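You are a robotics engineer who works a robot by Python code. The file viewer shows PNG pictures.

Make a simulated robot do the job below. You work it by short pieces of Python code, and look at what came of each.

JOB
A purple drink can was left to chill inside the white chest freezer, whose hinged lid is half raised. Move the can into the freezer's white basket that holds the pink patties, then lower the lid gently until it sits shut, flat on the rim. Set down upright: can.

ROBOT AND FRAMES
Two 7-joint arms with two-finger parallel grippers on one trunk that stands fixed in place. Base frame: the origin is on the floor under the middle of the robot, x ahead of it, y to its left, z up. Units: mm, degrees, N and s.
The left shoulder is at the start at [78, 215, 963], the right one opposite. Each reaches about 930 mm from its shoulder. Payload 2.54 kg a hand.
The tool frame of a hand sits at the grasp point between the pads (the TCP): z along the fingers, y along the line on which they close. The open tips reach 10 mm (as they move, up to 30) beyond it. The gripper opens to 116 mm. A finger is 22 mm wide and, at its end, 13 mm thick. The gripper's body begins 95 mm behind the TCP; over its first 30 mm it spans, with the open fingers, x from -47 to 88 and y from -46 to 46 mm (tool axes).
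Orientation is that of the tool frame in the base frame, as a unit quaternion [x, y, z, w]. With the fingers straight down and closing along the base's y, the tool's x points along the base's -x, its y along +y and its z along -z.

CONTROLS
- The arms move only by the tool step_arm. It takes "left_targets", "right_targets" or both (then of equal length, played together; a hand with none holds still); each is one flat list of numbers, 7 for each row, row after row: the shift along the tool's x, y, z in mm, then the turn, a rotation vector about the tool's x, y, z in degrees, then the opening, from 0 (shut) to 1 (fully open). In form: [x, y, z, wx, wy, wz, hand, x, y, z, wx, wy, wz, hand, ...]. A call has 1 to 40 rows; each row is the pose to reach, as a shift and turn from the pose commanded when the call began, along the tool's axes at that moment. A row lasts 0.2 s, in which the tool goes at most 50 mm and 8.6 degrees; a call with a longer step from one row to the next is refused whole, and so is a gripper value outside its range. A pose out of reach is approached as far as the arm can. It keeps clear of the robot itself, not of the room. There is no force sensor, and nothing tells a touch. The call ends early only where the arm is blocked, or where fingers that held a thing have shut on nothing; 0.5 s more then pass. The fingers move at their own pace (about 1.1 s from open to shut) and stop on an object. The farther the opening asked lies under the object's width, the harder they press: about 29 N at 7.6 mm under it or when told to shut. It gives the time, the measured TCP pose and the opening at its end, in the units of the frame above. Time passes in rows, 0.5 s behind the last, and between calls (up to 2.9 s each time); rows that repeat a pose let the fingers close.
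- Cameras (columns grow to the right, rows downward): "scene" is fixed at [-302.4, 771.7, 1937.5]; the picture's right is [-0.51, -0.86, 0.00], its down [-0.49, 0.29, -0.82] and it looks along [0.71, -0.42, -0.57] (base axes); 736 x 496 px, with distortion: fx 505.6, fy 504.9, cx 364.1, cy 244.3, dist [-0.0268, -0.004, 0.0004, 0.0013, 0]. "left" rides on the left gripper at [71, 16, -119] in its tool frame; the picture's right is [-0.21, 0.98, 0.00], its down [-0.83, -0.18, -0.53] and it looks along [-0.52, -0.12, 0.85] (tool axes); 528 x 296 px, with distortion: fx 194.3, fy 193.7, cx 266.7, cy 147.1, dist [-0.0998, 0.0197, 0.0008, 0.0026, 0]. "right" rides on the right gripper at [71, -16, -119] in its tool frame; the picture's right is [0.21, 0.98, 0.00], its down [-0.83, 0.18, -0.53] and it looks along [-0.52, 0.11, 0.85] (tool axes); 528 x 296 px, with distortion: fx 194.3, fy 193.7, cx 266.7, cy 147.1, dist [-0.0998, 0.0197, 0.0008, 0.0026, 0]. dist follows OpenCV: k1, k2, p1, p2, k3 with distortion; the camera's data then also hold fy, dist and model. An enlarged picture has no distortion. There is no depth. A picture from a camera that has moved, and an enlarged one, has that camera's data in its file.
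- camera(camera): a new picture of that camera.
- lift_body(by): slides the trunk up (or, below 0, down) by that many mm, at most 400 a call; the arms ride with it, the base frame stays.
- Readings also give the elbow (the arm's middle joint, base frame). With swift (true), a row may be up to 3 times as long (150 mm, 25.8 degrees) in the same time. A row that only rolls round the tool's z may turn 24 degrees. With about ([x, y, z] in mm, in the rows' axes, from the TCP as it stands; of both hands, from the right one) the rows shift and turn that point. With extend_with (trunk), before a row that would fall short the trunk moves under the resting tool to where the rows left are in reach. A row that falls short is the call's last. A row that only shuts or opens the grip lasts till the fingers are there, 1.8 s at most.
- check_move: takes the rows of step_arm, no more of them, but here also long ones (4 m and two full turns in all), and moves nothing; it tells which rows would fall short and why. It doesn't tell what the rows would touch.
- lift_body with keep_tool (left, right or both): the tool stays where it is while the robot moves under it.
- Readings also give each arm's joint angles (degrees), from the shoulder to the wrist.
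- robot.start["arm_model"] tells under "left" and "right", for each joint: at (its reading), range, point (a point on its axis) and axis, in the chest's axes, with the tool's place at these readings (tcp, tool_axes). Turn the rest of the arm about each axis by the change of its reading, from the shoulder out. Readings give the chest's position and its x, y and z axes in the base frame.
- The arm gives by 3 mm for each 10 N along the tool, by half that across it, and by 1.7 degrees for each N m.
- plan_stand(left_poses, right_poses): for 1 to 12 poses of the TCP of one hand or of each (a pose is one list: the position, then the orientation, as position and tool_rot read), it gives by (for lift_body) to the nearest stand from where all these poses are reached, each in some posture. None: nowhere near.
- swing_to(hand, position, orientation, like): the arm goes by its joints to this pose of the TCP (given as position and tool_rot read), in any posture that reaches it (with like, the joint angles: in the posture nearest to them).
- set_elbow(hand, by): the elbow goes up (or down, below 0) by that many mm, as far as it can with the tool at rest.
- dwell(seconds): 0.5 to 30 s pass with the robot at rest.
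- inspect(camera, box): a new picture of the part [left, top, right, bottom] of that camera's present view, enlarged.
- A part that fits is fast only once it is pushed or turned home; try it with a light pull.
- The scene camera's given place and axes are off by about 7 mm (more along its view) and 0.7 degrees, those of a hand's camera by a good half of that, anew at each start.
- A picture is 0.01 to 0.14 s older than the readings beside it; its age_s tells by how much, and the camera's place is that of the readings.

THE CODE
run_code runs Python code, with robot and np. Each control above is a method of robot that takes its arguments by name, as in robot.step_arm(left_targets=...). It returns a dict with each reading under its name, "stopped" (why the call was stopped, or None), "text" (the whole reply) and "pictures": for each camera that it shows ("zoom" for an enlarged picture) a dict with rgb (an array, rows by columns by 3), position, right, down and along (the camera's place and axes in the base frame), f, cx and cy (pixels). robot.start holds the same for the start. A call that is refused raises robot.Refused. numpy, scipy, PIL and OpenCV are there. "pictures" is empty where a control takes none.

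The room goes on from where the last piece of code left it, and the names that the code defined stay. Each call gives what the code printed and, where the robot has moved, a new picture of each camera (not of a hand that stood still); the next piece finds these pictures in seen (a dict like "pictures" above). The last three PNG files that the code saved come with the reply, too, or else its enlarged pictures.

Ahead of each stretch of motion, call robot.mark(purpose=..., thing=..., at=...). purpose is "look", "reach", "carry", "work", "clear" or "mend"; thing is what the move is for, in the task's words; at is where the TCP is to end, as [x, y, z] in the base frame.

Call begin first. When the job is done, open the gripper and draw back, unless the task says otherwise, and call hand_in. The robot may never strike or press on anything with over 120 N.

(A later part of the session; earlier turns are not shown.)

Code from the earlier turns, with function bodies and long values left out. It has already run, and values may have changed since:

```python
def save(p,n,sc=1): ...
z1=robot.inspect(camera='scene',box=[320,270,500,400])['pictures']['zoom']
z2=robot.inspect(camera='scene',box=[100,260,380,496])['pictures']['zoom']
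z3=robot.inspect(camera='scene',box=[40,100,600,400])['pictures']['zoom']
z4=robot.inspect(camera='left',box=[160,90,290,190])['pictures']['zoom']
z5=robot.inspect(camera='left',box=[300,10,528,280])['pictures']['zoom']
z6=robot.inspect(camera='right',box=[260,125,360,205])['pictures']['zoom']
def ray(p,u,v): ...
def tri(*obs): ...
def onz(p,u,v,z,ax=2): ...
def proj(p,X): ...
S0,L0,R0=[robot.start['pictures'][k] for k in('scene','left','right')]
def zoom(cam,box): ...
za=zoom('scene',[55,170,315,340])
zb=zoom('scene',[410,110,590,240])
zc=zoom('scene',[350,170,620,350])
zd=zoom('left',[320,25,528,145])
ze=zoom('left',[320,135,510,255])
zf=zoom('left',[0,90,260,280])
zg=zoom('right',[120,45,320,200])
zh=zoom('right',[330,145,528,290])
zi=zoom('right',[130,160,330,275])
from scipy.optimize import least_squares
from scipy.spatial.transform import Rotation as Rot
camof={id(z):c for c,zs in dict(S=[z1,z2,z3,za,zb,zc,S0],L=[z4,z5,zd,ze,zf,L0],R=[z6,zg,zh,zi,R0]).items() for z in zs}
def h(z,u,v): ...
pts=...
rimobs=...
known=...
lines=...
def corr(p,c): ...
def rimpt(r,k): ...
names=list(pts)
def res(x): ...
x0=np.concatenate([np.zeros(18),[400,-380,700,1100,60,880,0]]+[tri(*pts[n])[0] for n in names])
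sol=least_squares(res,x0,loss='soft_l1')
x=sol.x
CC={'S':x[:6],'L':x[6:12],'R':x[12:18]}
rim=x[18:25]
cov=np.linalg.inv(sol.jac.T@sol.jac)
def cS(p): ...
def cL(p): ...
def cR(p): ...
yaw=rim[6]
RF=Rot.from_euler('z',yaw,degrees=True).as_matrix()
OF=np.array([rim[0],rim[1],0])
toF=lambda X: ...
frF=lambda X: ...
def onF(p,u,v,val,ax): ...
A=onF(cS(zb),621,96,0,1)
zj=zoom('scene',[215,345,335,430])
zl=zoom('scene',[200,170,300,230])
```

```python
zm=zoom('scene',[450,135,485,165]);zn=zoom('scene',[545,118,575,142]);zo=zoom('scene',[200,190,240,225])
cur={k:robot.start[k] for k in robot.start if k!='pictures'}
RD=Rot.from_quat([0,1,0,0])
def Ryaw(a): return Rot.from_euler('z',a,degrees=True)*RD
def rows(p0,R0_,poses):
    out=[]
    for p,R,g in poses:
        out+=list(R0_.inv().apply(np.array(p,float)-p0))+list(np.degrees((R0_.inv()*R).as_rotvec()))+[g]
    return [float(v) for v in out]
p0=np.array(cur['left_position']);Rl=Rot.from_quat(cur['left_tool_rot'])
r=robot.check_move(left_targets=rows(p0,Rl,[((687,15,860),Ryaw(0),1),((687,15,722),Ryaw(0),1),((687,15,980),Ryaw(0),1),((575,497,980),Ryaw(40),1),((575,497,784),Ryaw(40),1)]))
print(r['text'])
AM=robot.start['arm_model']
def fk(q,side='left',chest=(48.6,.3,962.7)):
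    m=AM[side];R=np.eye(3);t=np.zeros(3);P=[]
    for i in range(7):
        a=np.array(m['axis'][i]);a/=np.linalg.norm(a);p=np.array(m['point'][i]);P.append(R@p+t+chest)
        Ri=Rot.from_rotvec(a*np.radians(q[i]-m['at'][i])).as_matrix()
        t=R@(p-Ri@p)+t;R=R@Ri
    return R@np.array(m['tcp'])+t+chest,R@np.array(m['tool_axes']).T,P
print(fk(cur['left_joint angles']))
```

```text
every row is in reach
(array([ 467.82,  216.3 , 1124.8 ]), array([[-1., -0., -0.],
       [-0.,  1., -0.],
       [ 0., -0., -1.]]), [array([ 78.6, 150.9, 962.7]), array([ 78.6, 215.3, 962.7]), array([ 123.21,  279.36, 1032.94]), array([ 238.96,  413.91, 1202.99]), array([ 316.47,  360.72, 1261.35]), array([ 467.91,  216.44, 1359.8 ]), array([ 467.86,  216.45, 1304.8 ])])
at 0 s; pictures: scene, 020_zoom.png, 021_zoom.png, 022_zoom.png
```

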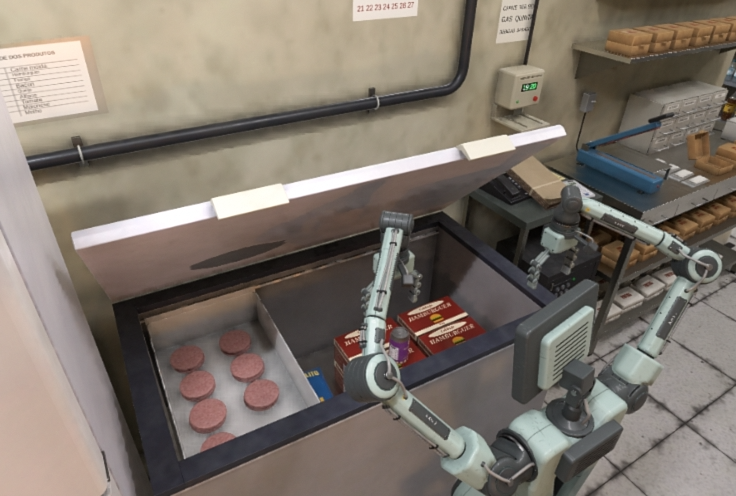

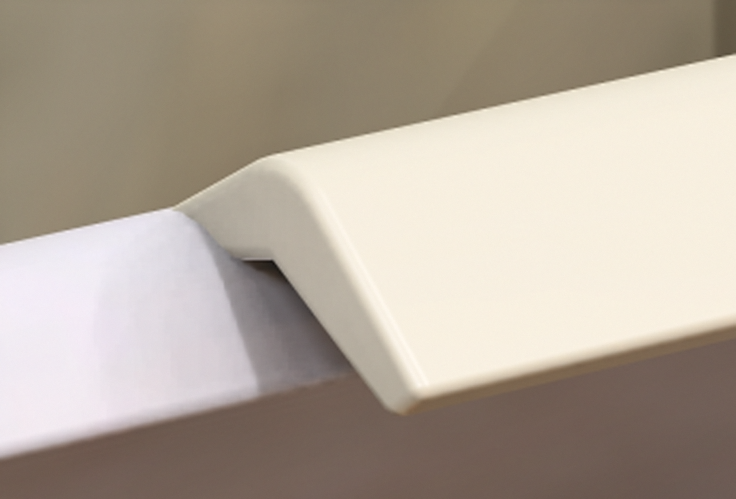

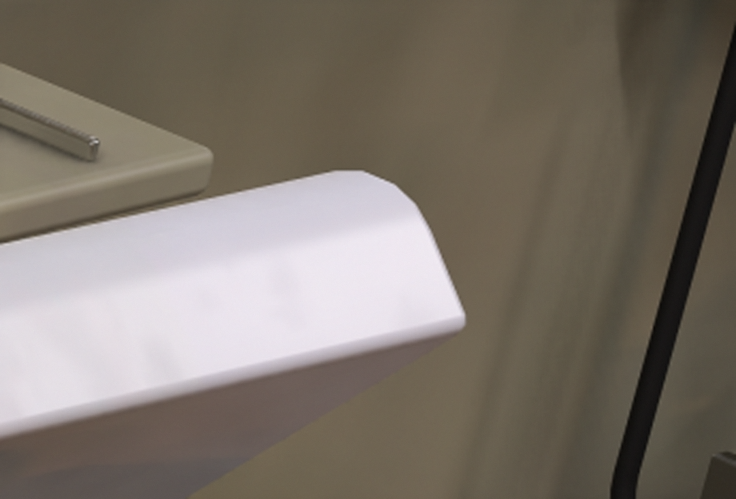

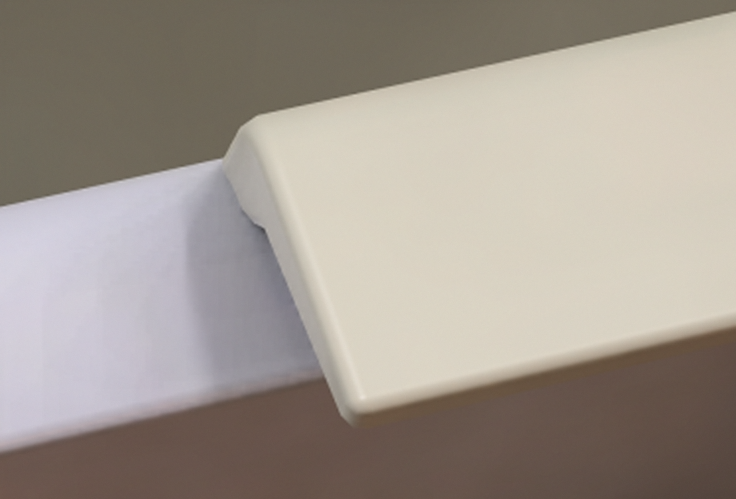

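```python
A=onF(cS(zn),465,326,0,1);B=onF(cS(zb),148,382,0,1)
th0=np.arctan2(A[2]-B[2],B[0]-A[0]);print(A,B,np.degrees(th0))
er=np.array([-np.cos(th0),0,np.sin(th0)]);en=np.array([np.sin(th0),0,np.cos(th0)])
rn=lambda X:np.array([(X-A)@er,(X-A)@en]).round(1)
for u,v in[(465,318),(419,205),(395,183),(363,171),(338,171)]: print('lid',rn(onF(cS(zn),u,v,0,1)))
def onface(p,u,v):
    o,d=ray(p,u,v);o=RF.T@(o-OF);d=RF.T@d;return o+d*((A-o)@er)/(d@er)
for z,c,prof in((zm,(242,260),[(174,208),(268,156),(296,175),(312,200),(417,402),(400,414),(386,405),(274,260)]),(zo,(250,221),[(223,160),(242,124),(258,118),(362,405),(355,425),(340,415),(266,230)])):
    X=onface(cS(z),*c);print('contact',X,rn(X))
    for u,v in prof: Y=onF(cS(z),u,v,X[1],1);print('   ',(u,v),rn(Y),Y)
# same profile point on both handles: intersect in the x-z plane not possible (same camera) -> use ends for width
for z,(u,v) in((zl,(657,266)),(zb,(425,152))): print(onF(cS(z),u,v,1420,2))
```

```text
[ 200.9    0.  1399.2] [705.7   0.  889.4] 45.28235420706432
lid [0.7 1.3]
lid [ 0.8 24.5]
lid [-2.3 30.6]
lid [-8.  35.9]
lid [-13.2  38.5]
contact [ 217.21  378.7  1415.35] [-0. 23.]
    (174, 208) [-11.9  37.9] [ 236.2  378.7 1417.4]
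    (268, 156) [16.  34.7] [ 214.3  378.7 1435. ]
    (296, 175) [20.9 29. ] [ 206.8  378.7 1434.5]
    (312, 200) [22.5 23.8] [ 202.   378.7 1431.9]
    (417, 402) [ 28.8 -15.2] [ 169.8  378.7 1409. ]
    (400, 414) [ 23.8 -15.2] [ 173.3  378.7 1405.4]
    (386, 405) [ 21.3 -12.6] [ 177.   378.7 1405.5]
    (274, 260) [ 7.8 19.5] [ 209.3  378.7 1418.5]
contact [ 217.96 1017.31 1416.1 ] [-0. 24.]
    (223, 160) [-6.2 35.7] [ 230.6 1017.3 1419.9]
    (242, 124) [17.8 33. ] [ 211.8 1017.3 1435.1]
    (258, 118) [31.5 29.2] [ 199.5 1017.3 1442.1]
    (362, 405) [ 41.4 -17.2] [ 159.5 1017.3 1416.5]
    (355, 425) [ 31.5 -17.3] [ 166.5 1017.3 1409.4]
    (340, 415) [ 22.4 -13. ] [ 175.9 1017.3 1406. ]
    (266, 230) [10.4 19.2] [ 207.2 1017.3 1420.1]
[ 153.   872.5 1420. ]
[ 152.7  247.6 1420. ]
at 0 s; pictures: none, as the robot has not moved
```

```python
HF=np.array([719.,0,890.])
def lidpt(r,n,yF,th):
    X=A+r*er+n*en;X=X-HF;d=np.radians(th)-th0;c,s_=np.cos(d),np.sin(d)
    return frF(HF+np.array([X[0]*c+X[2]*s_,yF,-X[0]*s_+X[2]*c]))
def Rlid(el,tw=0,sgn=-1):
    e=np.radians(el);z=np.array([np.cos(e),0,-np.sin(e)]);n=np.array([np.sin(e),0,np.cos(e)])
    z=Rot.from_rotvec(n*np.radians(tw)).apply(z);y=sgn*n;x_=np.cross(y,z)
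    return Rot.from_matrix(RF@np.array([x_,y,z]).T)
rng=np.array(AM['left']['range'])
def ik(p,R,q0,cz,w=0.02):
    def f(q):
        t,M,P=fk(q,chest=(48.6,.3,cz))
        return np.concatenate([t-p,np.degrees(Rot.from_matrix(M@R.as_matrix().T).as_rotvec())*4,w*(q-q0)])
    s=least_squares(f,np.clip(q0,rng[:,0]+2.1,rng[:,1]-2.1),bounds=(rng[:,0]+2,rng[:,1]-2))
    return s.x,np.linalg.norm(s.fun[:6]),fk(s.x,chest=(48.6,.3,cz))[2]
from scipy.spatial.transform import Slerp
def follow(poses,q,cz,n=6):
    for (pa,Ra),(pb,Rb) in zip(poses[:-1],poses[1:]):
        sl=Slerp([0,1],Rot.concatenate([Ra,Rb]));em=0
        for t in np.linspace(0,1,n+1)[1:]:
            q,e,P=ik(np.array(pa)*(1-t)+np.array(pb)*t,sl(t),q,cz);em=max(e,em)
        print(np.round(pb),q.round(0),round(em,1),'elbow',P[3].round(0),'wrist',P[5].round(0))
    return q
q0=np.array(cur['left_joint angles'])
q=follow([(p0,Rl),((687,15,860),Ryaw(0)),((687,15,722),Ryaw(0)),((650,100,1000),Ryaw(10)),((575,497,1000),Ryaw(45)),((575,497,784),Ryaw(45)),((560,497,1000),Ryaw(55))],q0,1048)
for sg in(-1,1):
  print(sg)
  follow([((560,497,1000),Ryaw(55)),((480,490,1250),Rlid(50,10,sg)),(lidpt(90,0,930,45),Rlid(33,10,sg))]+[(lidpt(30,10,930,th),Rlid(5+28*th/45,-5+15*th/45,sg)) for th in(45,35,25,15,5,0)]+[(lidpt(90,10,930,0),Rlid(5,-5,sg))],q,1048)
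```

```text
[687  15 860] [ 106.    4. -117.   50.  119.  -82.   40.] 0.0 elbow [ 418.  220. 1135.] wrist [ 687.   15. 1095.]
[687  15 722] [  94.    2. -121.   48.  115.  -71.   40.] 0.0 elbow [ 429.  211. 1062.] wrist [687.  15. 957.]
[ 650  100 1000] [ 121.   17. -116.   62.  123.  -91.   49.] 0.0 elbow [ 375.  300. 1216.] wrist [ 650.  100. 1235.]
[ 575  497 1000] [ 133.   56. -129.   66.  111.  -98.   48.] 0.0 elbow [ 239.  497. 1181.] wrist [ 575.  497. 1235.]
[575 497 784] [ 115.   61. -134.   75.  108.  -73.   52.] 0.0 elbow [ 248.  515. 1112.] wrist [ 575.  497. 1019.]
[ 560  497 1000] [ 136.   59. -130.   70.  110.  -98.   60.] 0.0 elbow [ 224.  506. 1179.] wrist [ 560.  497. 1235.]
-1
[ 480  490 1250] [ 168.   70. -118.   91.   93. -101.  105.] 0.0 elbow [ 116.  539. 1177.] wrist [ 330.  454. 1427.]
[ 548.  484. 1460.] [ 162.   43. -111.   48.   97.  -90.   91.] 0.0 elbow [ 169.  442. 1300.] wrist [ 353.  449. 1586.]
[ 597.  482. 1425.] [ 157.   45. -112.   50.   96.  -84.   93.] 0.0 elbow [ 188.  448. 1286.] wrist [ 402.  447. 1551.]
[ 513.  485. 1324.] [ 167.   74. -112.   92.   89.  -83.  107.] 0.0 elbow [ 112.  546. 1160.] wrist [ 304.  464. 1429.]
[ 447.  487. 1210.] [ 168.  101. -107.  118.   83.  -84.  107.] 0.0 elbow [ 74. 562. 999.] wrist [ 227.  480. 1292.]
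[ 402.  488. 1086.] [ 166.  132. -104.  133.   82.  -80.   92.] 0.0 elbow [ 31. 490. 835.] wrist [ 174.  495. 1144.]
[379. 489. 956.] [ 107.  145. -106.  134.  124.  -20.   42.] 0.0 elbow [-183.  432.  962.] wrist [147. 510. 989.]
[376. 489. 890.] [ 107.  145. -120.  128.  160.  -18.   -5.] 0.0 elbow [-183.  430.  956.] wrist [143. 516. 910.]
[316. 491. 890.] [  99.  145. -113.  125.  162.  -27.   -3.] 42.4 elbow [-193.  431.  999.] wrist [120. 545. 931.]
1
[ 480  490 1250] [ 168.   70. -117.   91.   93. -101.  -75.] 0.0 elbow [ 116.  539. 1177.] wrist [ 330.  454. 1427.]
[ 548.  484. 1460.] [ 162.   43. -111.   47.   96.  -90.  -89.] 0.0 elbow [ 169.  442. 1300.] wrist [ 353.  449. 1586.]
[ 597.  482. 1425.] [ 157.   45. -111.   50.   96.  -84.  -87.] 0.0 elbow [ 189.  448. 1286.] wrist [ 402.  447. 1551.]
[ 513.  485. 1324.] [ 167.   74. -111.   92.   89.  -83.  -73.] 0.0 elbow [ 112.  546. 1160.] wrist [ 304.  464. 1429.]
[ 447.  487. 1210.] [ 168.  101. -107.  118.   83.  -84.  -73.] 0.0 elbow [ 74. 562. 999.] wrist [ 227.  480. 1292.]
[ 402.  488. 1086.] [ 166.  132. -104.  133.   82.  -80.  -88.] 0.0 elbow [ 31. 490. 835.] wrist [ 174.  495. 1144.]
[379. 489. 956.] [ 107.  145. -106.  134.  124.  -20. -138.] 0.0 elbow [-183.  432.  962.] wrist [147. 510. 989.]
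[376. 489. 890.] [ 110.  145. -119.  128.  146.  -19. -170.] 8.5 elbow [-178.  430.  945.] wrist [150. 518. 919.]
[316. 491. 890.] [  99.  145. -111.  127.  153.  -26. -170.] 49.6 elbow [-193.  431.  997.] wrist [126. 540. 945.]
at 0 s; pictures: none, as the robot has not moved
```

```python
for cz in(1000,1048):
 for yF,el1,tw0,tw1 in((930,15,15,15),(975,15,20,20),(975,10,25,30),(975,15,20,-20)):
  print('cz',cz,'yF',yF,el1,tw0,tw1)
  follow([((560,497,1000),Ryaw(55)),((490,510,1250),Rlid(45,tw0)),(lidpt(80,0,yF,45),Rlid(30,tw0))]+[(lidpt(32,10,yF,th),Rlid(el1+(30-el1)*th/45,tw1+(tw0-tw1)*th/45)) for th in(45,30,15,0)]+[(lidpt(80,20,yF,0),Rlid(el1,tw1))],q,cz,8)
```

```text
cz 1000 yF 930 15 15 15
[ 490  510 1250] [ 168.   66. -116.   85.   89.  -99.  103.] 0.0 elbow [ 120.  529. 1151.] wrist [ 328.  454. 1410.]
[ 555.  484. 1453.] [ 160.   36. -110.   37.   93.  -88.   89.] 0.0 elbow [ 183.  407. 1274.] wrist [ 357.  429. 1567.]
[ 596.  482. 1426.] [ 157.   37. -110.   40.   92.  -84.   91.] 0.0 elbow [ 200.  413. 1263.] wrist [ 398.  427. 1540.]
[ 476.  486. 1269.] [ 168.   77. -108.  102.   79.  -90.  114.] 0.0 elbow [ 104.  553. 1092.] wrist [ 268.  431. 1365.]
[ 400.  488. 1086.] [ 167.  116. -104.  136.   70.  -91.  111.] 0.0 elbow [ 53. 539. 868.] wrist [ 185.  434. 1164.]
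[374. 489. 890.] [ 106.  145. -108.  142.   52.  -22.  111.] 21.4 elbow [-184.  432.  916.] wrist [154. 461. 945.]
[326. 490. 900.] [ 80. 145. -98. 142.   3.  -7. 170.] 39.1 elbow [-193.  432. 1046.] wrist [134. 468. 957.]
cz 1000 yF 975 15 20 20
[ 490  510 1250] [ 168.   66. -117.   87.   85. -100.  106.] 0.0 elbow [ 121.  527. 1155.] wrist [ 331.  434. 1406.]
[ 556.  529. 1453.] [ 159.   35. -111.   32.   89.  -86.   85.] 0.0 elbow [ 191.  403. 1274.] wrist [ 363.  454. 1564.]
[ 597.  527. 1426.] [ 155.   37. -111.   34.   88.  -82.   87.] 0.0 elbow [ 208.  410. 1262.] wrist [ 404.  453. 1537.]
[ 477.  531. 1269.] [ 168.   79. -109.   99.   74.  -90.  110.] 0.0 elbow [ 103.  555. 1085.] wrist [ 274.  457. 1363.]
[ 401.  533. 1086.] [ 167.  117. -105.  133.   64.  -91.  106.] 0.0 elbow [ 51. 536. 861.] wrist [ 191.  459. 1162.]
[375. 534. 890.] [ 112.  145. -109.  142.   39.  -30.  121.] 1.9 elbow [-175.  432.  892.] wrist [160. 460. 947.]
[327. 535. 900.] [ 81. 145. -98. 142.   3. -16. 170.] 23.8 elbow [-194.  432. 1039.] wrist [135. 468. 958.]
cz 1000 yF 975 10 25 30
[ 490  510 1250] [ 168.   65. -118.   90.   81. -100.  108.] 0.0 elbow [ 122.  524. 1159.] wrist [ 336.  415. 1401.]
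[ 556.  529. 1453.] [ 160.   36. -112.   37.   84.  -86.   89.] 0.0 elbow [ 188.  407. 1272.] wrist [ 369.  435. 1560.]
[ 597.  527. 1426.] [ 156.   37. -112.   39.   84.  -82.   92.] 0.0 elbow [ 206.  411. 1261.] wrist [ 410.  434. 1533.]
[ 477.  531. 1269.] [ 168.   78. -111.  103.   67.  -91.  116.] 0.0 elbow [ 105.  554. 1088.] wrist [ 281.  431. 1352.]
[ 401.  533. 1086.] [ 165.  117. -108.  138.   53.  -91.  114.] 0.0 elbow [ 49. 535. 860.] wrist [ 200.  428. 1146.]
[375. 534. 890.] [ 116.  145. -118.  142.    9.  -31.  143.] 25.8 elbow [-165.  430.  869.] wrist [172. 446. 917.]
[327. 535. 900.] [  93.  145. -106.  142.   -5.  -23.  170.] 37.0 elbow [-196.  432.  980.] wrist [140. 462. 934.]
cz 1000 yF 975 15 20 -20
[ 490  510 1250] [ 168.   66. -117.   87.   85. -100.  106.] 0.0 elbow [ 121.  527. 1155.] wrist [ 331.  434. 1406.]
[ 556.  529. 1453.] [ 159.   35. -111.   32.   89.  -86.   85.] 0.0 elbow [ 191.  403. 1274.] wrist [ 363.  454. 1564.]
[ 597.  527. 1426.] [ 155.   37. -111.   34.   88.  -82.   87.] 0.0 elbow [ 208.  410. 1262.] wrist [ 404.  453. 1537.]
[ 477.  531. 1269.] [ 168.   81. -107.   92.   87.  -87.  101.] 0.0 elbow [ 100.  557. 1073.] wrist [ 265.  510. 1368.]
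[ 401.  533. 1086.] [ 168.  118. -102.  115.   93.  -88.   87.] 0.0 elbow [ 52. 533. 854.] wrist [ 183.  567. 1166.]
[375. 534. 890.] [ 153.  145. -107.  112.  108.  -78.   49.] 0.0 elbow [-40. 432. 751.] wrist [164. 621. 947.]
[327. 535. 900.] [ 129.  145. -100.  114.  126.  -67.   40.] 0.0 elbow [-132.  432.  822.] wrist [117. 622. 957.]
cz 1048 yF 930 15 15 15
[ 490  510 1250] [ 168.   73. -118.   94.   86.  -97.  106.] 0.0 elbow [ 113.  545. 1163.] wrist [ 328.  454. 1410.]
[ 555.  484. 1453.] [ 162.   47. -112.   57.   91.  -86.   98.] 0.0 elbow [ 163.  456. 1288.] wrist [ 357.  429. 1567.]
[ 596.  482. 1426.] [ 158.   47. -112.   58.   90.  -81.  100.] 0.0 elbow [ 180.  458. 1280.] wrist [ 398.  427. 1540.]
[ 476.  486. 1269.] [ 168.   84. -110.  110.   77.  -89.  116.] 0.0 elbow [  97.  561. 1101.] wrist [ 268.  431. 1365.]
[ 400.  488. 1086.] [ 165.  125. -107.  141.   66.  -88.  107.] 0.0 elbow [ 35. 513. 869.] wrist [ 185.  434. 1164.]
[374. 489. 890.] [ 105.  145. -119.  142.   19.  -17.  136.] 20.0 elbow [-186.  430.  968.] wrist [153. 445. 945.]
[326. 490. 900.] [  86.  145. -109.  142.   -6.  -10.  170.] 29.9 elbow [-197.  431. 1059.] wrist [128. 459. 963.]
cz 1048 yF 975 15 20 20
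[ 490  510 1250] [ 168.   72. -119.   96.   82.  -98.  109.] 0.0 elbow [ 114.  543. 1168.] wrist [ 331.  434. 1406.]
[ 556.  529. 1453.] [ 162.   47. -113.   53.   86.  -85.   95.] 0.0 elbow [ 166.  458. 1286.] wrist [ 363.  454. 1564.]
[ 597.  527. 1426.] [ 157.   47. -113.   54.   86.  -80.   97.] 0.0 elbow [ 183.  459. 1277.] wrist [ 404.  453. 1537.]
[ 477.  531. 1269.] [ 168.   85. -111.  107.   71.  -89.  112.] 0.0 elbow [  96.  563. 1093.] wrist [ 274.  457. 1363.]
[ 401.  533. 1086.] [ 165.  126. -107.  137.   60.  -87.  103.] 0.0 elbow [ 34. 511. 864.] wrist [ 191.  459. 1162.]
[375. 534. 890.] [ 109.  145. -118.  139.   20.  -23.  134.] 0.4 elbow [-180.  430.  948.] wrist [160. 460. 947.]
[327. 535. 900.] [  88.  145. -109.  142.   -6.  -17.  170.] 18.0 elbow [-197.  432. 1053.] wrist [130. 461. 965.]
cz 1048 yF 975 10 25 30
[ 490  510 1250] [ 168.   71. -120.   99.   78.  -99.  112.] 0.0 elbow [ 116.  540. 1174.] wrist [ 336.  415. 1401.]
[ 556.  529. 1453.] [ 162.   46. -114.   56.   82.  -85.   99.] 0.0 elbow [ 165.  456. 1287.] wrist [ 369.  435. 1560.]
[ 597.  527. 1426.] [ 158.   47. -114.   57.   81.  -81.  101.] 0.0 elbow [ 183.  457. 1280.] wrist [ 410.  434. 1533.]
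[ 477.  531. 1269.] [ 168.   84. -113.  111.   64.  -90.  118.] 0.0 elbow [  97.  562. 1097.] wrist [ 281.  431. 1352.]
[ 401.  533. 1086.] [ 163.  126. -111.  142.   48.  -86.  111.] 0.0 elbow [ 28. 509. 863.] wrist [ 200.  428. 1146.]
[375. 534. 890.] [ 114.  145. -128.  142.  -12.  -33.  158.] 22.7 elbow [-169.  429.  922.] wrist [172. 427. 923.]
[327. 535. 900.] [ 100.  145. -119.  142.  -15.  -28.  170.] 29.2 elbow [-193.  430.  992.] wrist [144. 446. 940.]
cz 1048 yF 975 15 20 -20
[ 490  510 1250] [ 168.   72. -119.   96.   82.  -98.  109.] 0.0 elbow [ 114.  543. 1168.] wrist [ 331.  434. 1406.]
[ 556.  529. 1453.] [ 162.   47. -113.   53.   86.  -85.   95.] 0.0 elbow [ 166.  458. 1286.] wrist [ 363.  454. 1564.]
[ 597.  527. 1426.] [ 157.   47. -113.   54.   86.  -80.   97.] 0.0 elbow [ 183.  459. 1277.] wrist [ 404.  453. 1537.]
[ 477.  531. 1269.] [ 168.   88. -109.  100.   84.  -85.  102.] 0.0 elbow [  92.  564. 1079.] wrist [ 265.  510. 1368.]
[ 401.  533. 1086.] [ 168.  126. -103.  119.   91.  -87.   82.] 0.0 elbow [ 42. 510. 861.] wrist [ 183.  567. 1166.]
[375. 534. 890.] [ 140.  145. -112.  110.  117.  -65.   38.] 0.0 elbow [-94. 431. 833.] wrist [164. 621. 947.]
[327. 535. 900.] [ 118.  145. -107.  112.  136.  -58.   25.] 0.0 elbow [-163.  432.  914.] wrist [117. 622. 957.]
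at 0 s; pictures: none, as the robot has not moved
```

```python
from scipy.interpolate import PchipInterpolator
cmd={'p':p0.copy(),'R':Rl,'g':1.0}
def show(r):
    print({k:r[k] for k in r if k.startswith('left') or k in('stopped','time','chest position','right_position')})
def path(way,v=35,w=6,ease=True):
    """smooth path from the commanded pose through waypoints (p,R,g)"""
    W=[(cmd['p'],cmd['R'],cmd['g'])]+[(np.array(p,float),R,g) for p,R,g in way]
    T=[0]
    for a,b in zip(W[:-1],W[1:]): T.append(T[-1]+max(np.linalg.norm(b[0]-a[0])/v,np.degrees((a[1].inv()*b[1]).magnitude())/w,1e-3))
    T=np.array(T);f=PchipInterpolator(T,np.array([k[0] for k in W]));sl=Slerp(T,Rot.concatenate([k[1] for k in W]))
    n=int(np.ceil(T[-1]))+(2 if ease else 0);sp=np.ones(n)
    if ease and n>=4: sp[0]=.45;sp[1]=.85;sp[-2]=.6;sp[-1]=.25
    ts=np.minimum(np.cumsum(sp)/sp.sum()*T[-1],T[-1])
    return [(f(t),sl(t),float(np.interp(t,T,[k[2] for k in W]))) for t in ts]
def chk(P): 
    r=robot.check_move(left_targets=rows(cmd['p'],cmd['R'],P));print(len(P),r['text']);return 'every row is in reach' in r['text']
def go(P,**k):
    r=robot.step_arm(left_targets=rows(cmd['p'],cmd['R'],P),**k)
    if r['stopped'] is None: cmd.update(p=np.array(P[-1][0],float),R=P[-1][1],g=P[-1][2])
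    else: cmd.update(p=np.array(r['left_position']),R=Rot.from_quat(r['left_tool_rot']));print(r['text'])
    show(r);return r
robot.mark(purpose='reach',thing='purple drink can',at=[687,15,820])
r=robot.lift_body(by=80,keep_tool='left');show(r)
cmd.update(p=np.array(r['left_position']),R=Rot.from_quat(r['left_tool_rot']))
P=path([((640,55,940),Ryaw(0),1),((687,15,820),Ryaw(0),1)],v=40)
if chk(P): r=go(P)
```

```text
{'stopped': None, 'time': 1.8, 'left_position': [466.4, 216.0, 1125.4], 'left_tool_rot': [0.0, 1.0, 0.0, 0.001], 'left_finger_gap': 116.3, 'left_joint angles': [144.3, 44.1, -111.3, 93.6, 128.8, -106.0, 47.9], 'left_elbow': [239.2, 445.5, 1254.4], 'right_position': [356.0, -215.3, 1204.9], 'chest position': [49.0, -0.5, 1041.8]}
13 every row is in reach
{'stopped': None, 'time': 4.9, 'left_position': [686.6, 13.9, 820.3], 'left_tool_rot': [0.0, 1.0, 0.0, 0.001], 'left_finger_gap': 116.3, 'left_joint angles': [102.9, 3.8, -117.5, 50.7, 117.3, -78.6, 41.0], 'left_elbow': [426.0, 219.1, 1110.9], 'right_position': [356.1, -215.4, 1205.0], "left joints allow a turn about the tool's z of": [210.0, -140.0], 'chest position': [49.0, -0.5, 1042.3]}
at 5 s; pictures: scene, right, left
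```

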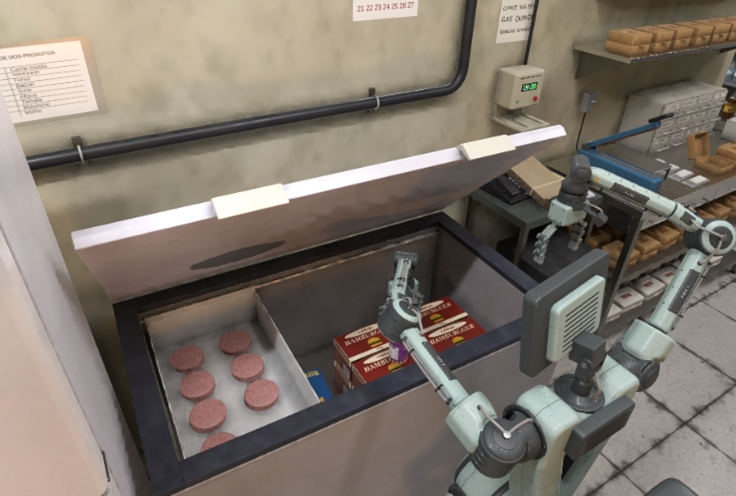

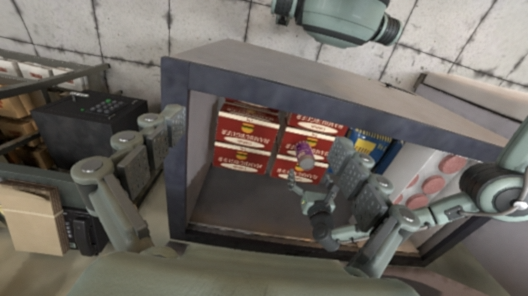

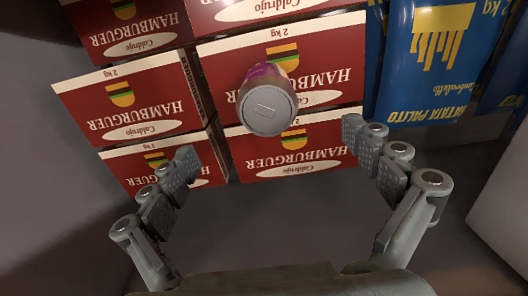

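```python
L1=cL(seen['left'])
zp=cL(zoom('left',[210,50,330,145]));save(zp,'a.png',2)
print(tri((L1,265.5,110.5),(cL(z4),245,190),(cR(z6),265,196),(cS(z1),328,241)), onz(L1,265.5,110.5,751))
print('b8',tri((L1,195.5,45),(cL(z4),177,96),(cR(z6),183,46)),'b5',tri((L1,51,84),(cL(zf),220,71),(cR(zg),264,148.3)))
print(onz(L1,240,111,751),onz(L1,292,109,751),onz(L1,266,85,751),onz(L1,266,134,751))
```

```text
(array([686. ,  15.8, 751.4]), [2.2, 0.7, 1.5, 0.9]) [683.8  16.1 751. ]
b8 (array([610. , -72.1, 631.4]), [2.4, 1.3, 1.9]) b5 (array([ 598.8, -343.5,  629.1]), [2.0, 2.2, 1.1])
[678.8  -9.2 751. ] [687.8  42.5 751. ] [658.8  22.  751. ] [710.1  11.  751. ]
at 5 s; pictures: a.png
```

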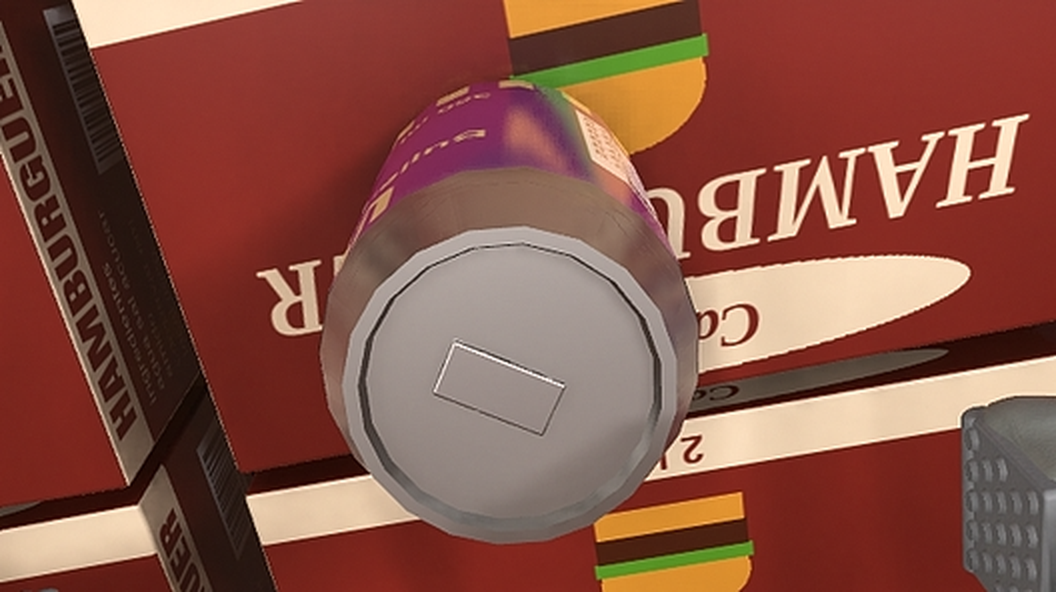

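```python
E=np.array([onz(zp,u/2,v/2,751)[:2] for u,v in[(342,378),(676,390),(515,226),(507,545),(390,272),(632,276),(392,500),(625,500)]])
c=least_squares(lambda c:np.linalg.norm(E-c[:2],axis=1)-c[2],[684,16,27]).x;print(c)
G=np.array([c[0]+.7,c[1]+.3,720.])
assert np.linalg.norm(G[:2]-[685,16])<4
robot.mark(purpose='reach',thing='purple drink can',at=[float(v) for v in G])
P=path([(G,Ryaw(0),.88)],v=30);P.append((G,Ryaw(0),.42))
if chk(P): r=go(P)
```

```text
[686.32  16.9   28.28]
7 every row is in reach
{'stopped': None, 'time': 7.2, 'left_position': [687.1, 16.4, 720.4], 'left_tool_rot': [-0.001, 1.0, -0.001, -0.003], 'left_finger_gap': 63.4, 'left_joint angles': [94.0, 2.5, -120.2, 47.8, 114.4, -71.3, 40.1], 'left_elbow': [430.1, 211.2, 1053.8], 'right_position': [356.1, -215.4, 1205.1], "left joints allow a turn about the tool's z of": [210.0, -140.0], 'chest position': [48.7, 0.2, 1041.7]}
at 7 s; pictures: scene, left
```

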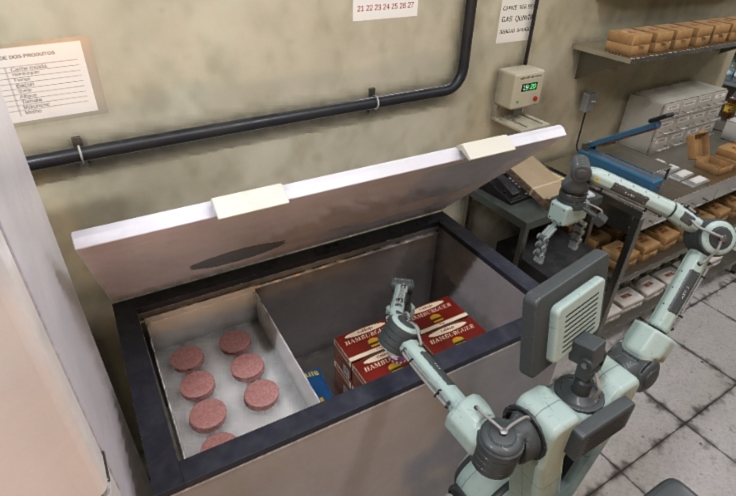

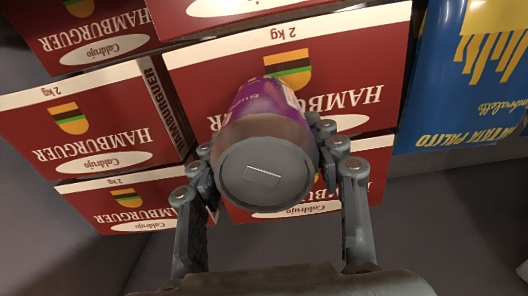

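```python
L2=cL(seen['left'])
print('box z',tri((L2,162,54),(L1,195.5,45),(cL(z4),177,96)),tri((L2,411,2),(L1,366,10),(cL(z4),372,60)))
robot.mark(purpose='carry',thing='purple drink can',at=[572,497,935])
P=path([((684,17,790),Ryaw(0),.42),((630,70,930),Ryaw(4),.42),((590,250,985),Ryaw(20),.42),((574,440,982),Ryaw(37),.42),((572,497,935),Ryaw(42),.42)],v=38)
print(np.array([p[0] for p in P]).round(0))
if chk(P): r=go(P)
```

```text
box z (array([609.3, -69.3, 635.7]), [1.3, 1.5, 0.2]) (array([614.3, 168.5, 633.8]), [0.7, 1.4, 0.9])
[[687.  17. 737.]
 [686.  17. 767.]
 [683.  17. 802.]
 [673.  24. 838.]
 [659.  36. 874.]
 [644.  51. 906.]
 [631.  68. 928.]
 [622.  90. 944.]
 [613. 121. 958.]
 [605. 157. 970.]
 [598. 195. 980.]
 [592. 233. 984.]
 [588. 269. 985.]
 [584. 306. 985.]
 [580. 343. 984.]
 [578. 380. 984.]
 [575. 415. 983.]
 [574. 446. 981.]
 [573. 475. 961.]
 [572. 491. 942.]
 [572. 497. 935.]]
21 every row is in reach
{'stopped': None, 'time': 12.5, 'left_position': [571.6, 495.3, 934.3], 'left_tool_rot': [-0.359, 0.933, -0.001, -0.001], 'left_finger_gap': 63.4, 'left_joint angles': [125.3, 61.2, -122.8, 71.6, 105.9, -94.2, 48.3], 'left_elbow': [234.3, 516.3, 1140.1], 'right_position': [356.4, -215.0, 1205.0], "left joints allow a turn about the tool's z of": [220.0, -120.0], 'chest position': [49.0, 0.5, 1042.1]}
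at 13 s; pictures: scene, left
```

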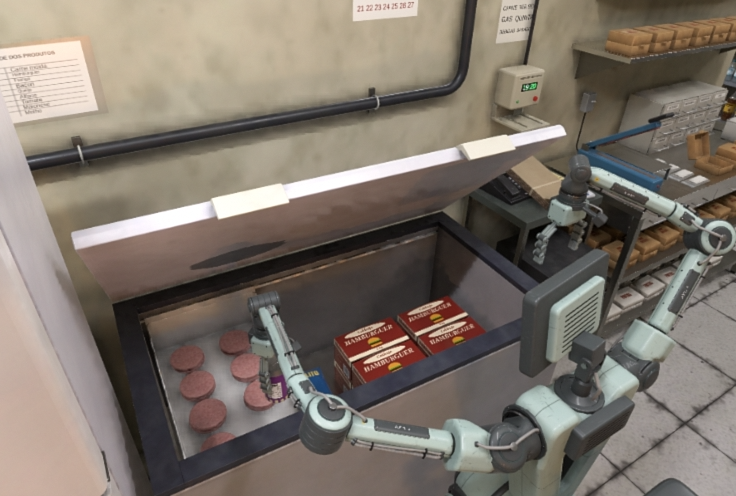

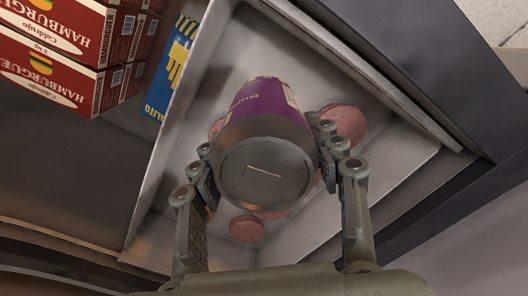

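```python
L3=cL(seen['left'])
zq=cL(zoom('left',[290,85,390,165]));save(zq,'a.png',2)
zr=cL(zoom('left',[100,170,290,285]));save(zr,'b.png',2)
zs=cS(zoom('scene',[235,345,320,415]));save(zs,'c.png',1)
```

```text
at 13 s; pictures: a.png, b.png, c.png
```

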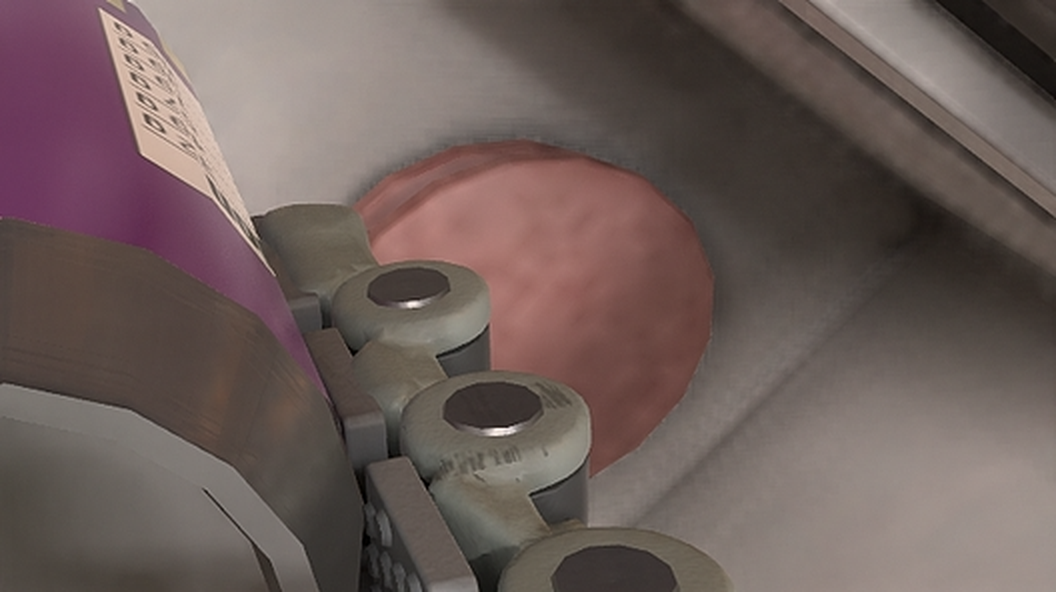

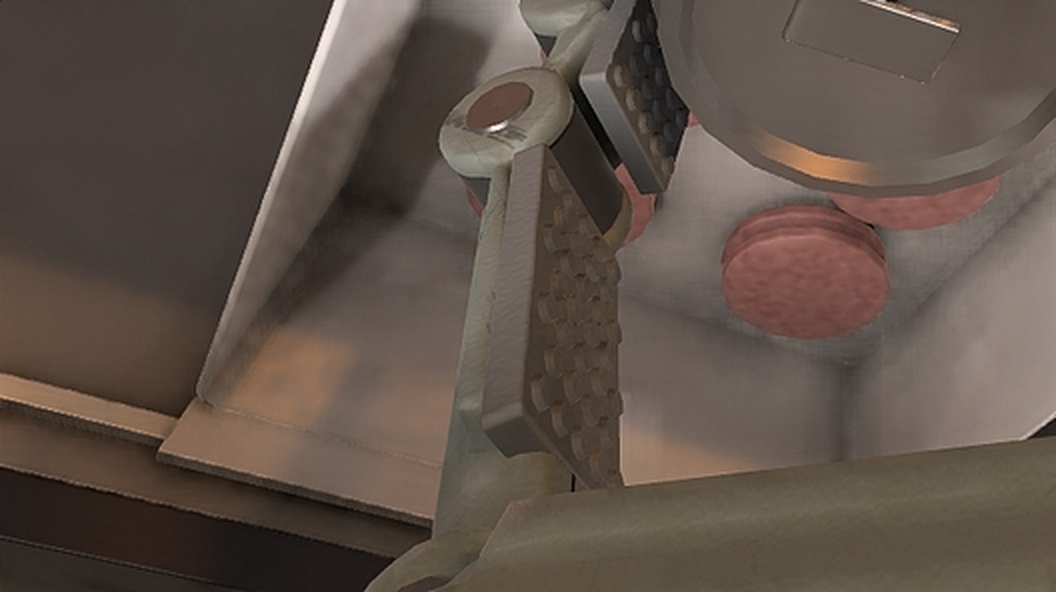

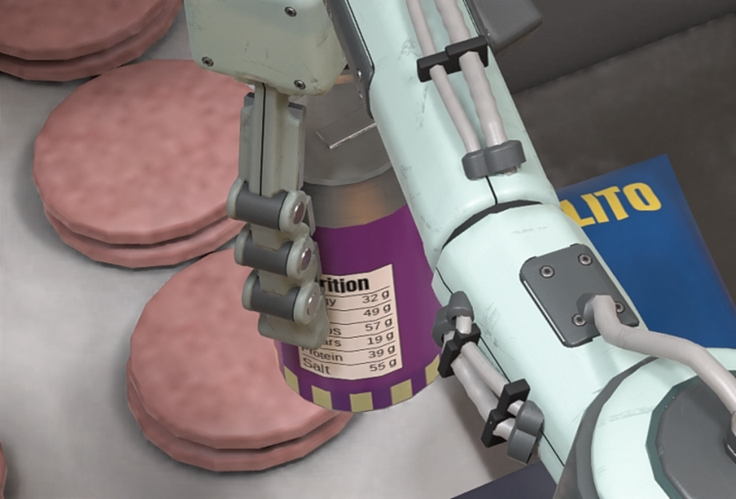

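```python
zt=cL(zoom('left',[190,60,340,220]));save(zt,'a.png',2)
zu=cL(zoom('left',[170,0,370,110]));save(zu,'b.png',2)
zv=cS(zoom('scene',[160,320,270,400]));save(zv,'c.png',1)
```

```text
at 13 s; pictures: a.png, b.png, c.png
```

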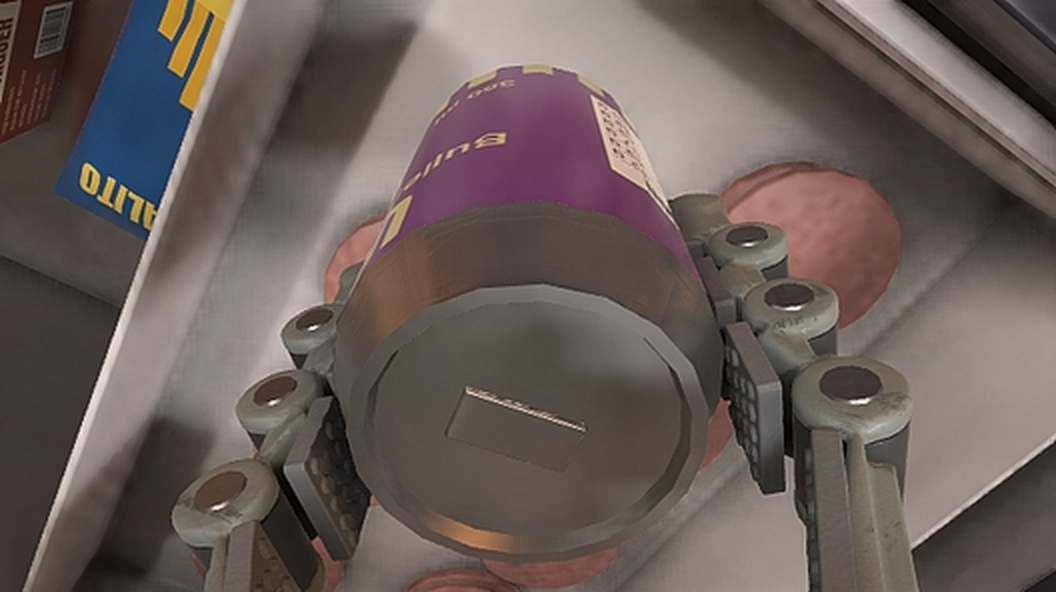

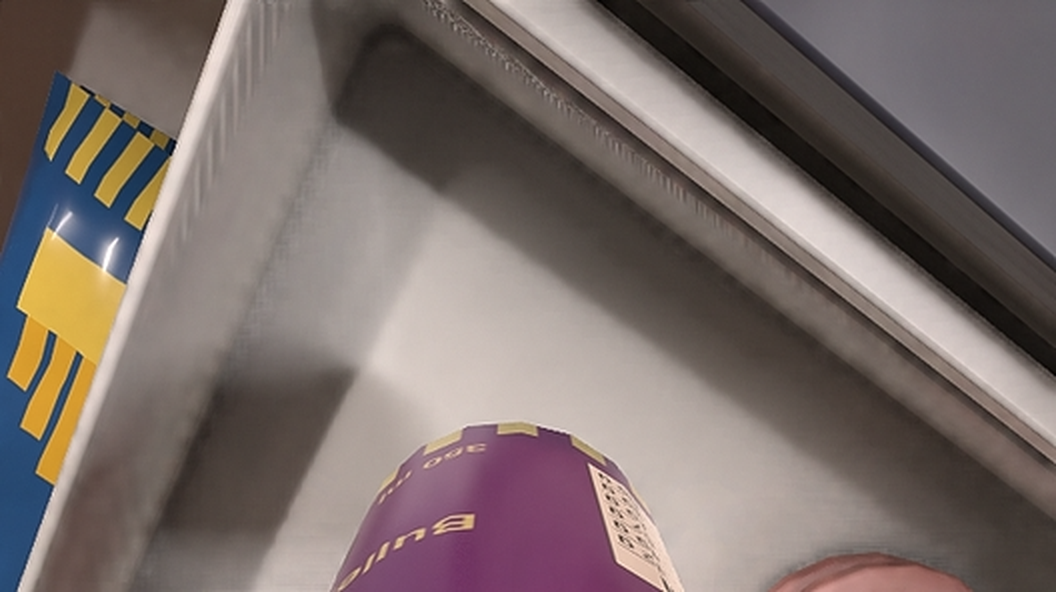

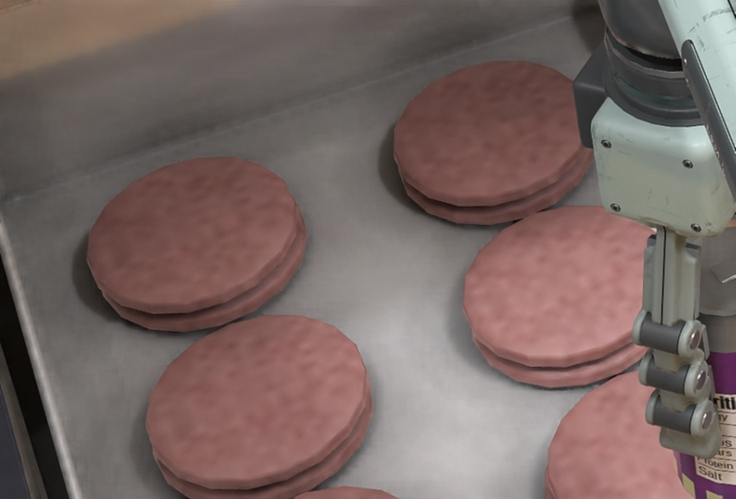

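```python
o1=[(zq,u/2-.25,v/2-.25) for u,v in[(372,240),(420,195),(480,166),(530,157),(600,163),(655,186),(695,230),(714,290),(708,350),(675,410),(600,470)]]
o2=[(cL(zd),u/2-.25,v/2-.25) for u,v in[(610,170),(645,190),(656,225),(640,280),(595,328),(530,356),(490,350),(465,320),(463,280),(490,225),(545,183)]]
o3=[(cS(z2),u,v) for u,v in[(290,392),(302,374),(322,362),(343,360),(360,369)]]
def onzf(p,u,v,z):
    o,d=ray(p,u,v);return o+d*(z-o[2])/d[2]
def circ(obs,c0,rad=None):
    s=least_squares(lambda c:[np.linalg.norm(onzf(*o,c[2])[:2]-c[:2])-(rad or c[3]) for o in obs],c0);return s.x,s.fun.std()
print('P1',circ(o1+o2,[580,667,718,55]),circ(o1+o2+o3,[580,667,718,55]))
print('P4',tri((zr,402,142.5),(cS(z2),260,203)),tri((zr,402,142.5),(zv,193,229)))
print('flange',tri((zr,78.5,229),(cS(za),566,333),(cL(ze),86,224)))
print('floor far-left',tri((zr,424,180),(cR(zh),248,188)))
X=onz(cS(zj),275,360,718);print('patty edge',X,onz(cS(zj),273,388,X[0],0))
top=[(zt,u/2-.25,v/2-.25) for u,v in[(510,285),(600,294),(670,335),(708,410),(700,470),(650,525),(560,560),(470,557),(400,525),(352,460),(350,400),(385,335),(440,300)]]
for rad in(27,27.5,28): print('can top',rad,circ(top,[572,495,965],rad), circ([(zp,u/2,v/2) for u,v in[(342,378),(676,390),(515,226),(507,545),(390,272),(632,276),(392,500),(625,500)]],[686,16,751],rad))
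bot=[(zu,u/2-.25,v/2-.25) for u,v in[(400,464),(427,443),(465,427),(520,421),(572,432),(612,456)]]
bs=[(zs,u,v) for u,v in[(283,378),(300,396),(330,408),(360,411),(392,405),(425,387)]]
print('label bottom',circ(bot+bs,[572,495,850],33),circ(bot,[572,495,850],33))
for z in(845,850,855,860): 
    print(z,[np.linalg.norm(onzf(*o,z)[:2]-[571.6,495.3]).round(1) for o in bot+bs])
print('near wall floor',[onz(zu,u/2,v/2,692) for u,v in[(380,35),(700,285),(1000,520),(230,320)]],'top',[onz(zu,u/2,v/2,822) for u,v in[(470,10),(1040,460),(120,330)]],'rim',[onz(zu,u/2,v/2,879) for u,v in[(745,0),(1050,265)]])
```

```text
P1 (array([587.82, 679.44, 704.24,  54.79]), np.float64(1.575040517164819)) (array([583.42, 669.03, 718.15,  52.44]), np.float64(2.148949242490321))
P4 (array([953.7, 656.7, 723.8]), [1.5, 1.5]) (array([954.7, 656.9, 723.7]), [1.0, 1.0])
flange (array([1044.7,  382.2,  846.4]), [3.7, 0.9, 3.9])
floor far-left (array([1054. ,  739.1,  699.1]), [1.2, 1.2])
patty edge [661.8 525.1 718. ] [661.8 528.1 698.1]
can top 27 (array([570.31, 495.76, 974.06]), np.float64(0.19955591303343576)) (array([683.09,  17.55, 759.42]), np.float64(0.0913724452269953))
can top 27.5 (array([571.43, 496.39, 972.6 ]), np.float64(0.20325139289371838)) (array([684.36,  17.29, 756.15]), np.float64(0.09306452754972104))
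can top 28 (array([572.55, 497.02, 971.14]), np.float64(0.20694687277135945)) (array([685.62,  17.03, 752.87]), np.float64(0.09475660986677678))
label bottom (array([571.24, 496.37, 857.45]), np.float64(0.6303214774136294)) (array([569.75, 496.58, 866.37]), np.float64(0.045997720732742685))
845 [np.float64(30.3), np.float64(29.8), np.float64(29.5), np.float64(29.9), np.float64(31.4), np.float64(32.9), np.float64(31.2), np.float64(28.2), np.float64(24.8), np.float64(23.8), np.float64(24.3), np.float64(26.8)]
850 [np.float64(30.7), np.float64(30.5), np.float64(30.4), np.float64(30.9), np.float64(32.1), np.float64(33.3), np.float64(31.7), np.float64(30.1), np.float64(28.1), np.float64(27.8), np.float64(28.2), np.float64(29.6)]
855 [np.float64(31.2), np.float64(31.2), np.float64(31.3), np.float64(31.9), np.float64(32.9), np.float64(33.8), np.float64(32.6), np.float64(32.3), np.float64(31.6), np.float64(31.8), np.float64(32.2), np.float64(32.6)]
860 [np.float64(31.7), np.float64(32.0), np.float64(32.2), np.float64(32.8), np.float64(33.7), np.float64(34.3), np.float64(34.1), np.float64(35.0), np.float64(35.3), np.float64(35.9), np.float64(36.1), np.float64(35.9)]
near wall floor [array([493.1, 406.8, 692. ]), array([499.3, 532. , 692. ]), array([507. , 682.4, 692. ]), array([590.7, 395.6, 692. ])] top [array([486.9, 440. , 822. ]), array([492.4, 600.5, 822. ]), array([575.8, 398.7, 822. ])] rim [array([471.5, 479.4, 879. ]), array([473.4, 543.8, 879. ])]
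at 13 s; pictures: none, as the robot has not moved
```

```python
robot.mark(purpose='carry',thing='purple drink can',at=[574,497,779])
P=path([((574,497,796),Ryaw(42),.42)],v=28)[:-1]+[((574,497,z),Ryaw(42),.42) for z in(793,787,783,780.5,779)]
if chk(P): r=go(P)
zw=cL(zoom('left',[190,60,340,220]));save(zw,'a.png',2)
```

```text
11 every row is in reach
{'stopped': None, 'time': 14.9, 'left_position': [573.1, 496.0, 783.4], 'left_tool_rot': [-0.359, 0.933, -0.001, -0.001], 'left_finger_gap': 63.4, 'left_joint angles': [108.6, 63.9, -122.1, 75.1, 102.3, -77.7, 49.7], 'left_elbow': [240.2, 522.4, 1087.3], 'right_position': [354.9, -215.8, 1204.8], "left joints allow a turn about the tool's z of": [220.0, -120.0], 'chest position': [46.4, 0.2, 1043.0]}
at 15 s; pictures: scene, left, a.png
```

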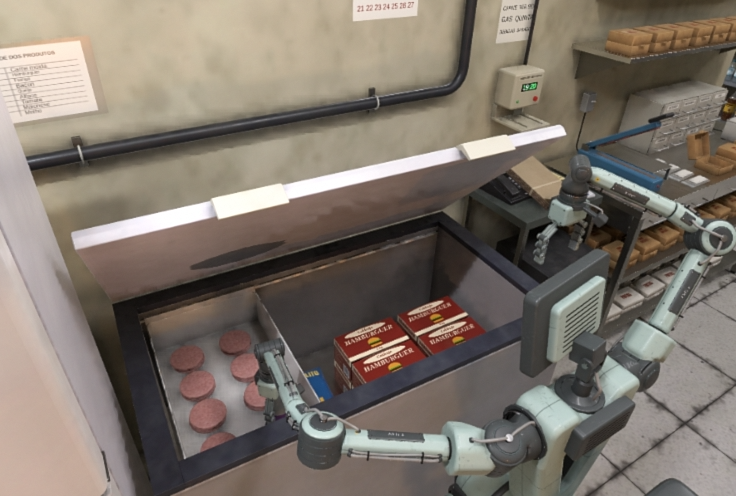

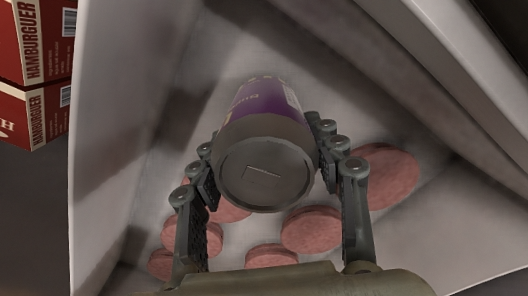

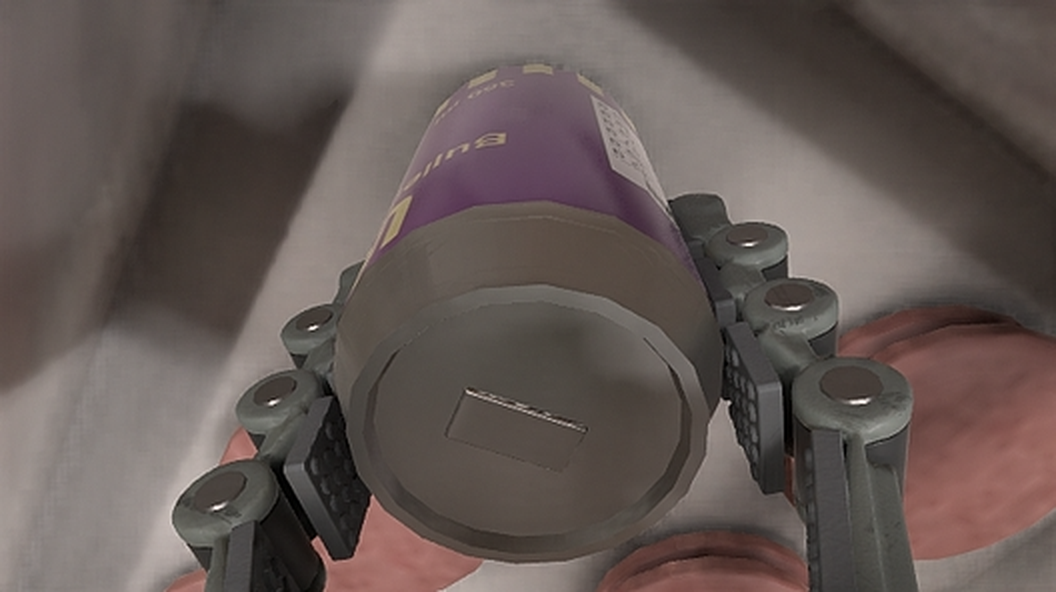

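```python
def plan(yF,el0,el1,tw0,tw1,sg=-1):
    W=[((574,497,890),Ryaw(42),.82),((520,505,1060),Rlid(75,0,sg)*Rot.from_euler('z',25 if sg<0 else -70,degrees=True),.82),((490,510,1260),Rlid(45,tw0,sg),.82),(lidpt(80,-10,yF,45.3),Rlid(el0,tw0,sg),.82)]
    W+=[(lidpt(32,10,yF,th),Rlid(el1+(el0-el1)*th/45,tw1+(tw0-tw1)*th/45,sg),.82) for th in(45,40,35,30,25,20,15,10,5,0)]+[(lidpt(80,15,yF+15,0),Rlid(el1,tw1,sg),.82)]
    return W
for a in((942,30,10,0,0),(942,30,10,0,-15),(975,30,10,0,0),(975,30,10,10,-20),(942,35,5,10,-10),(942,25,15,0,0),(942,25,10,-10,-10)):
    print(a);chk(plan(*a))
```

```text
(942, 30, 10, 0, 0)
15 left hand would fall short: row 15 (row 15: joint 2, 5 at its end (1 is at the shoulder); short by 29.0 mm and 0.0 degrees; another posture of the arm reaches the last pose; with extend_with the robot looks for a place from which the rows are in reach)
(942, 30, 10, 0, -15)
15 every row is in reach
(975, 30, 10, 0, 0)
15 left hand would fall short: row 15 (row 15: joint 2, 5 at its end (1 is at the shoulder); short by 13.0 mm and 0.0 degrees; another posture of the arm reaches the last pose; with extend_with the robot looks for a place from which the rows are in reach)
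(975, 30, 10, 10, -20)
15 every row is in reach
(942, 35, 5, 10, -10)
15 left hand would fall short: row 15 (row 15: joint 2, 5 at its end (1 is at the shoulder); short by 20.0 mm and 0.0 degrees; another posture of the arm reaches the last pose; with extend_with the robot looks for a place from which the rows are in reach)
(942, 25, 15, 0, 0)
15 left hand would fall short: row 15 (row 15: joint 2, 5 at its end (1 is at the shoulder); short by 14.0 mm and 0.0 degrees; another posture of the arm reaches the last pose; with extend_with the robot looks for a place from which the rows are in reach)
(942, 25, 10, -10, -10)
15 left hand would fall short: row 15 (row 15: joint 2, 5 at its end (1 is at the shoulder); short by 4.0 mm and 0.0 degrees; another posture of the arm reaches the last pose; with extend_with the robot looks for a place from which the rows are in reach)
at 15 s; pictures: scene
```

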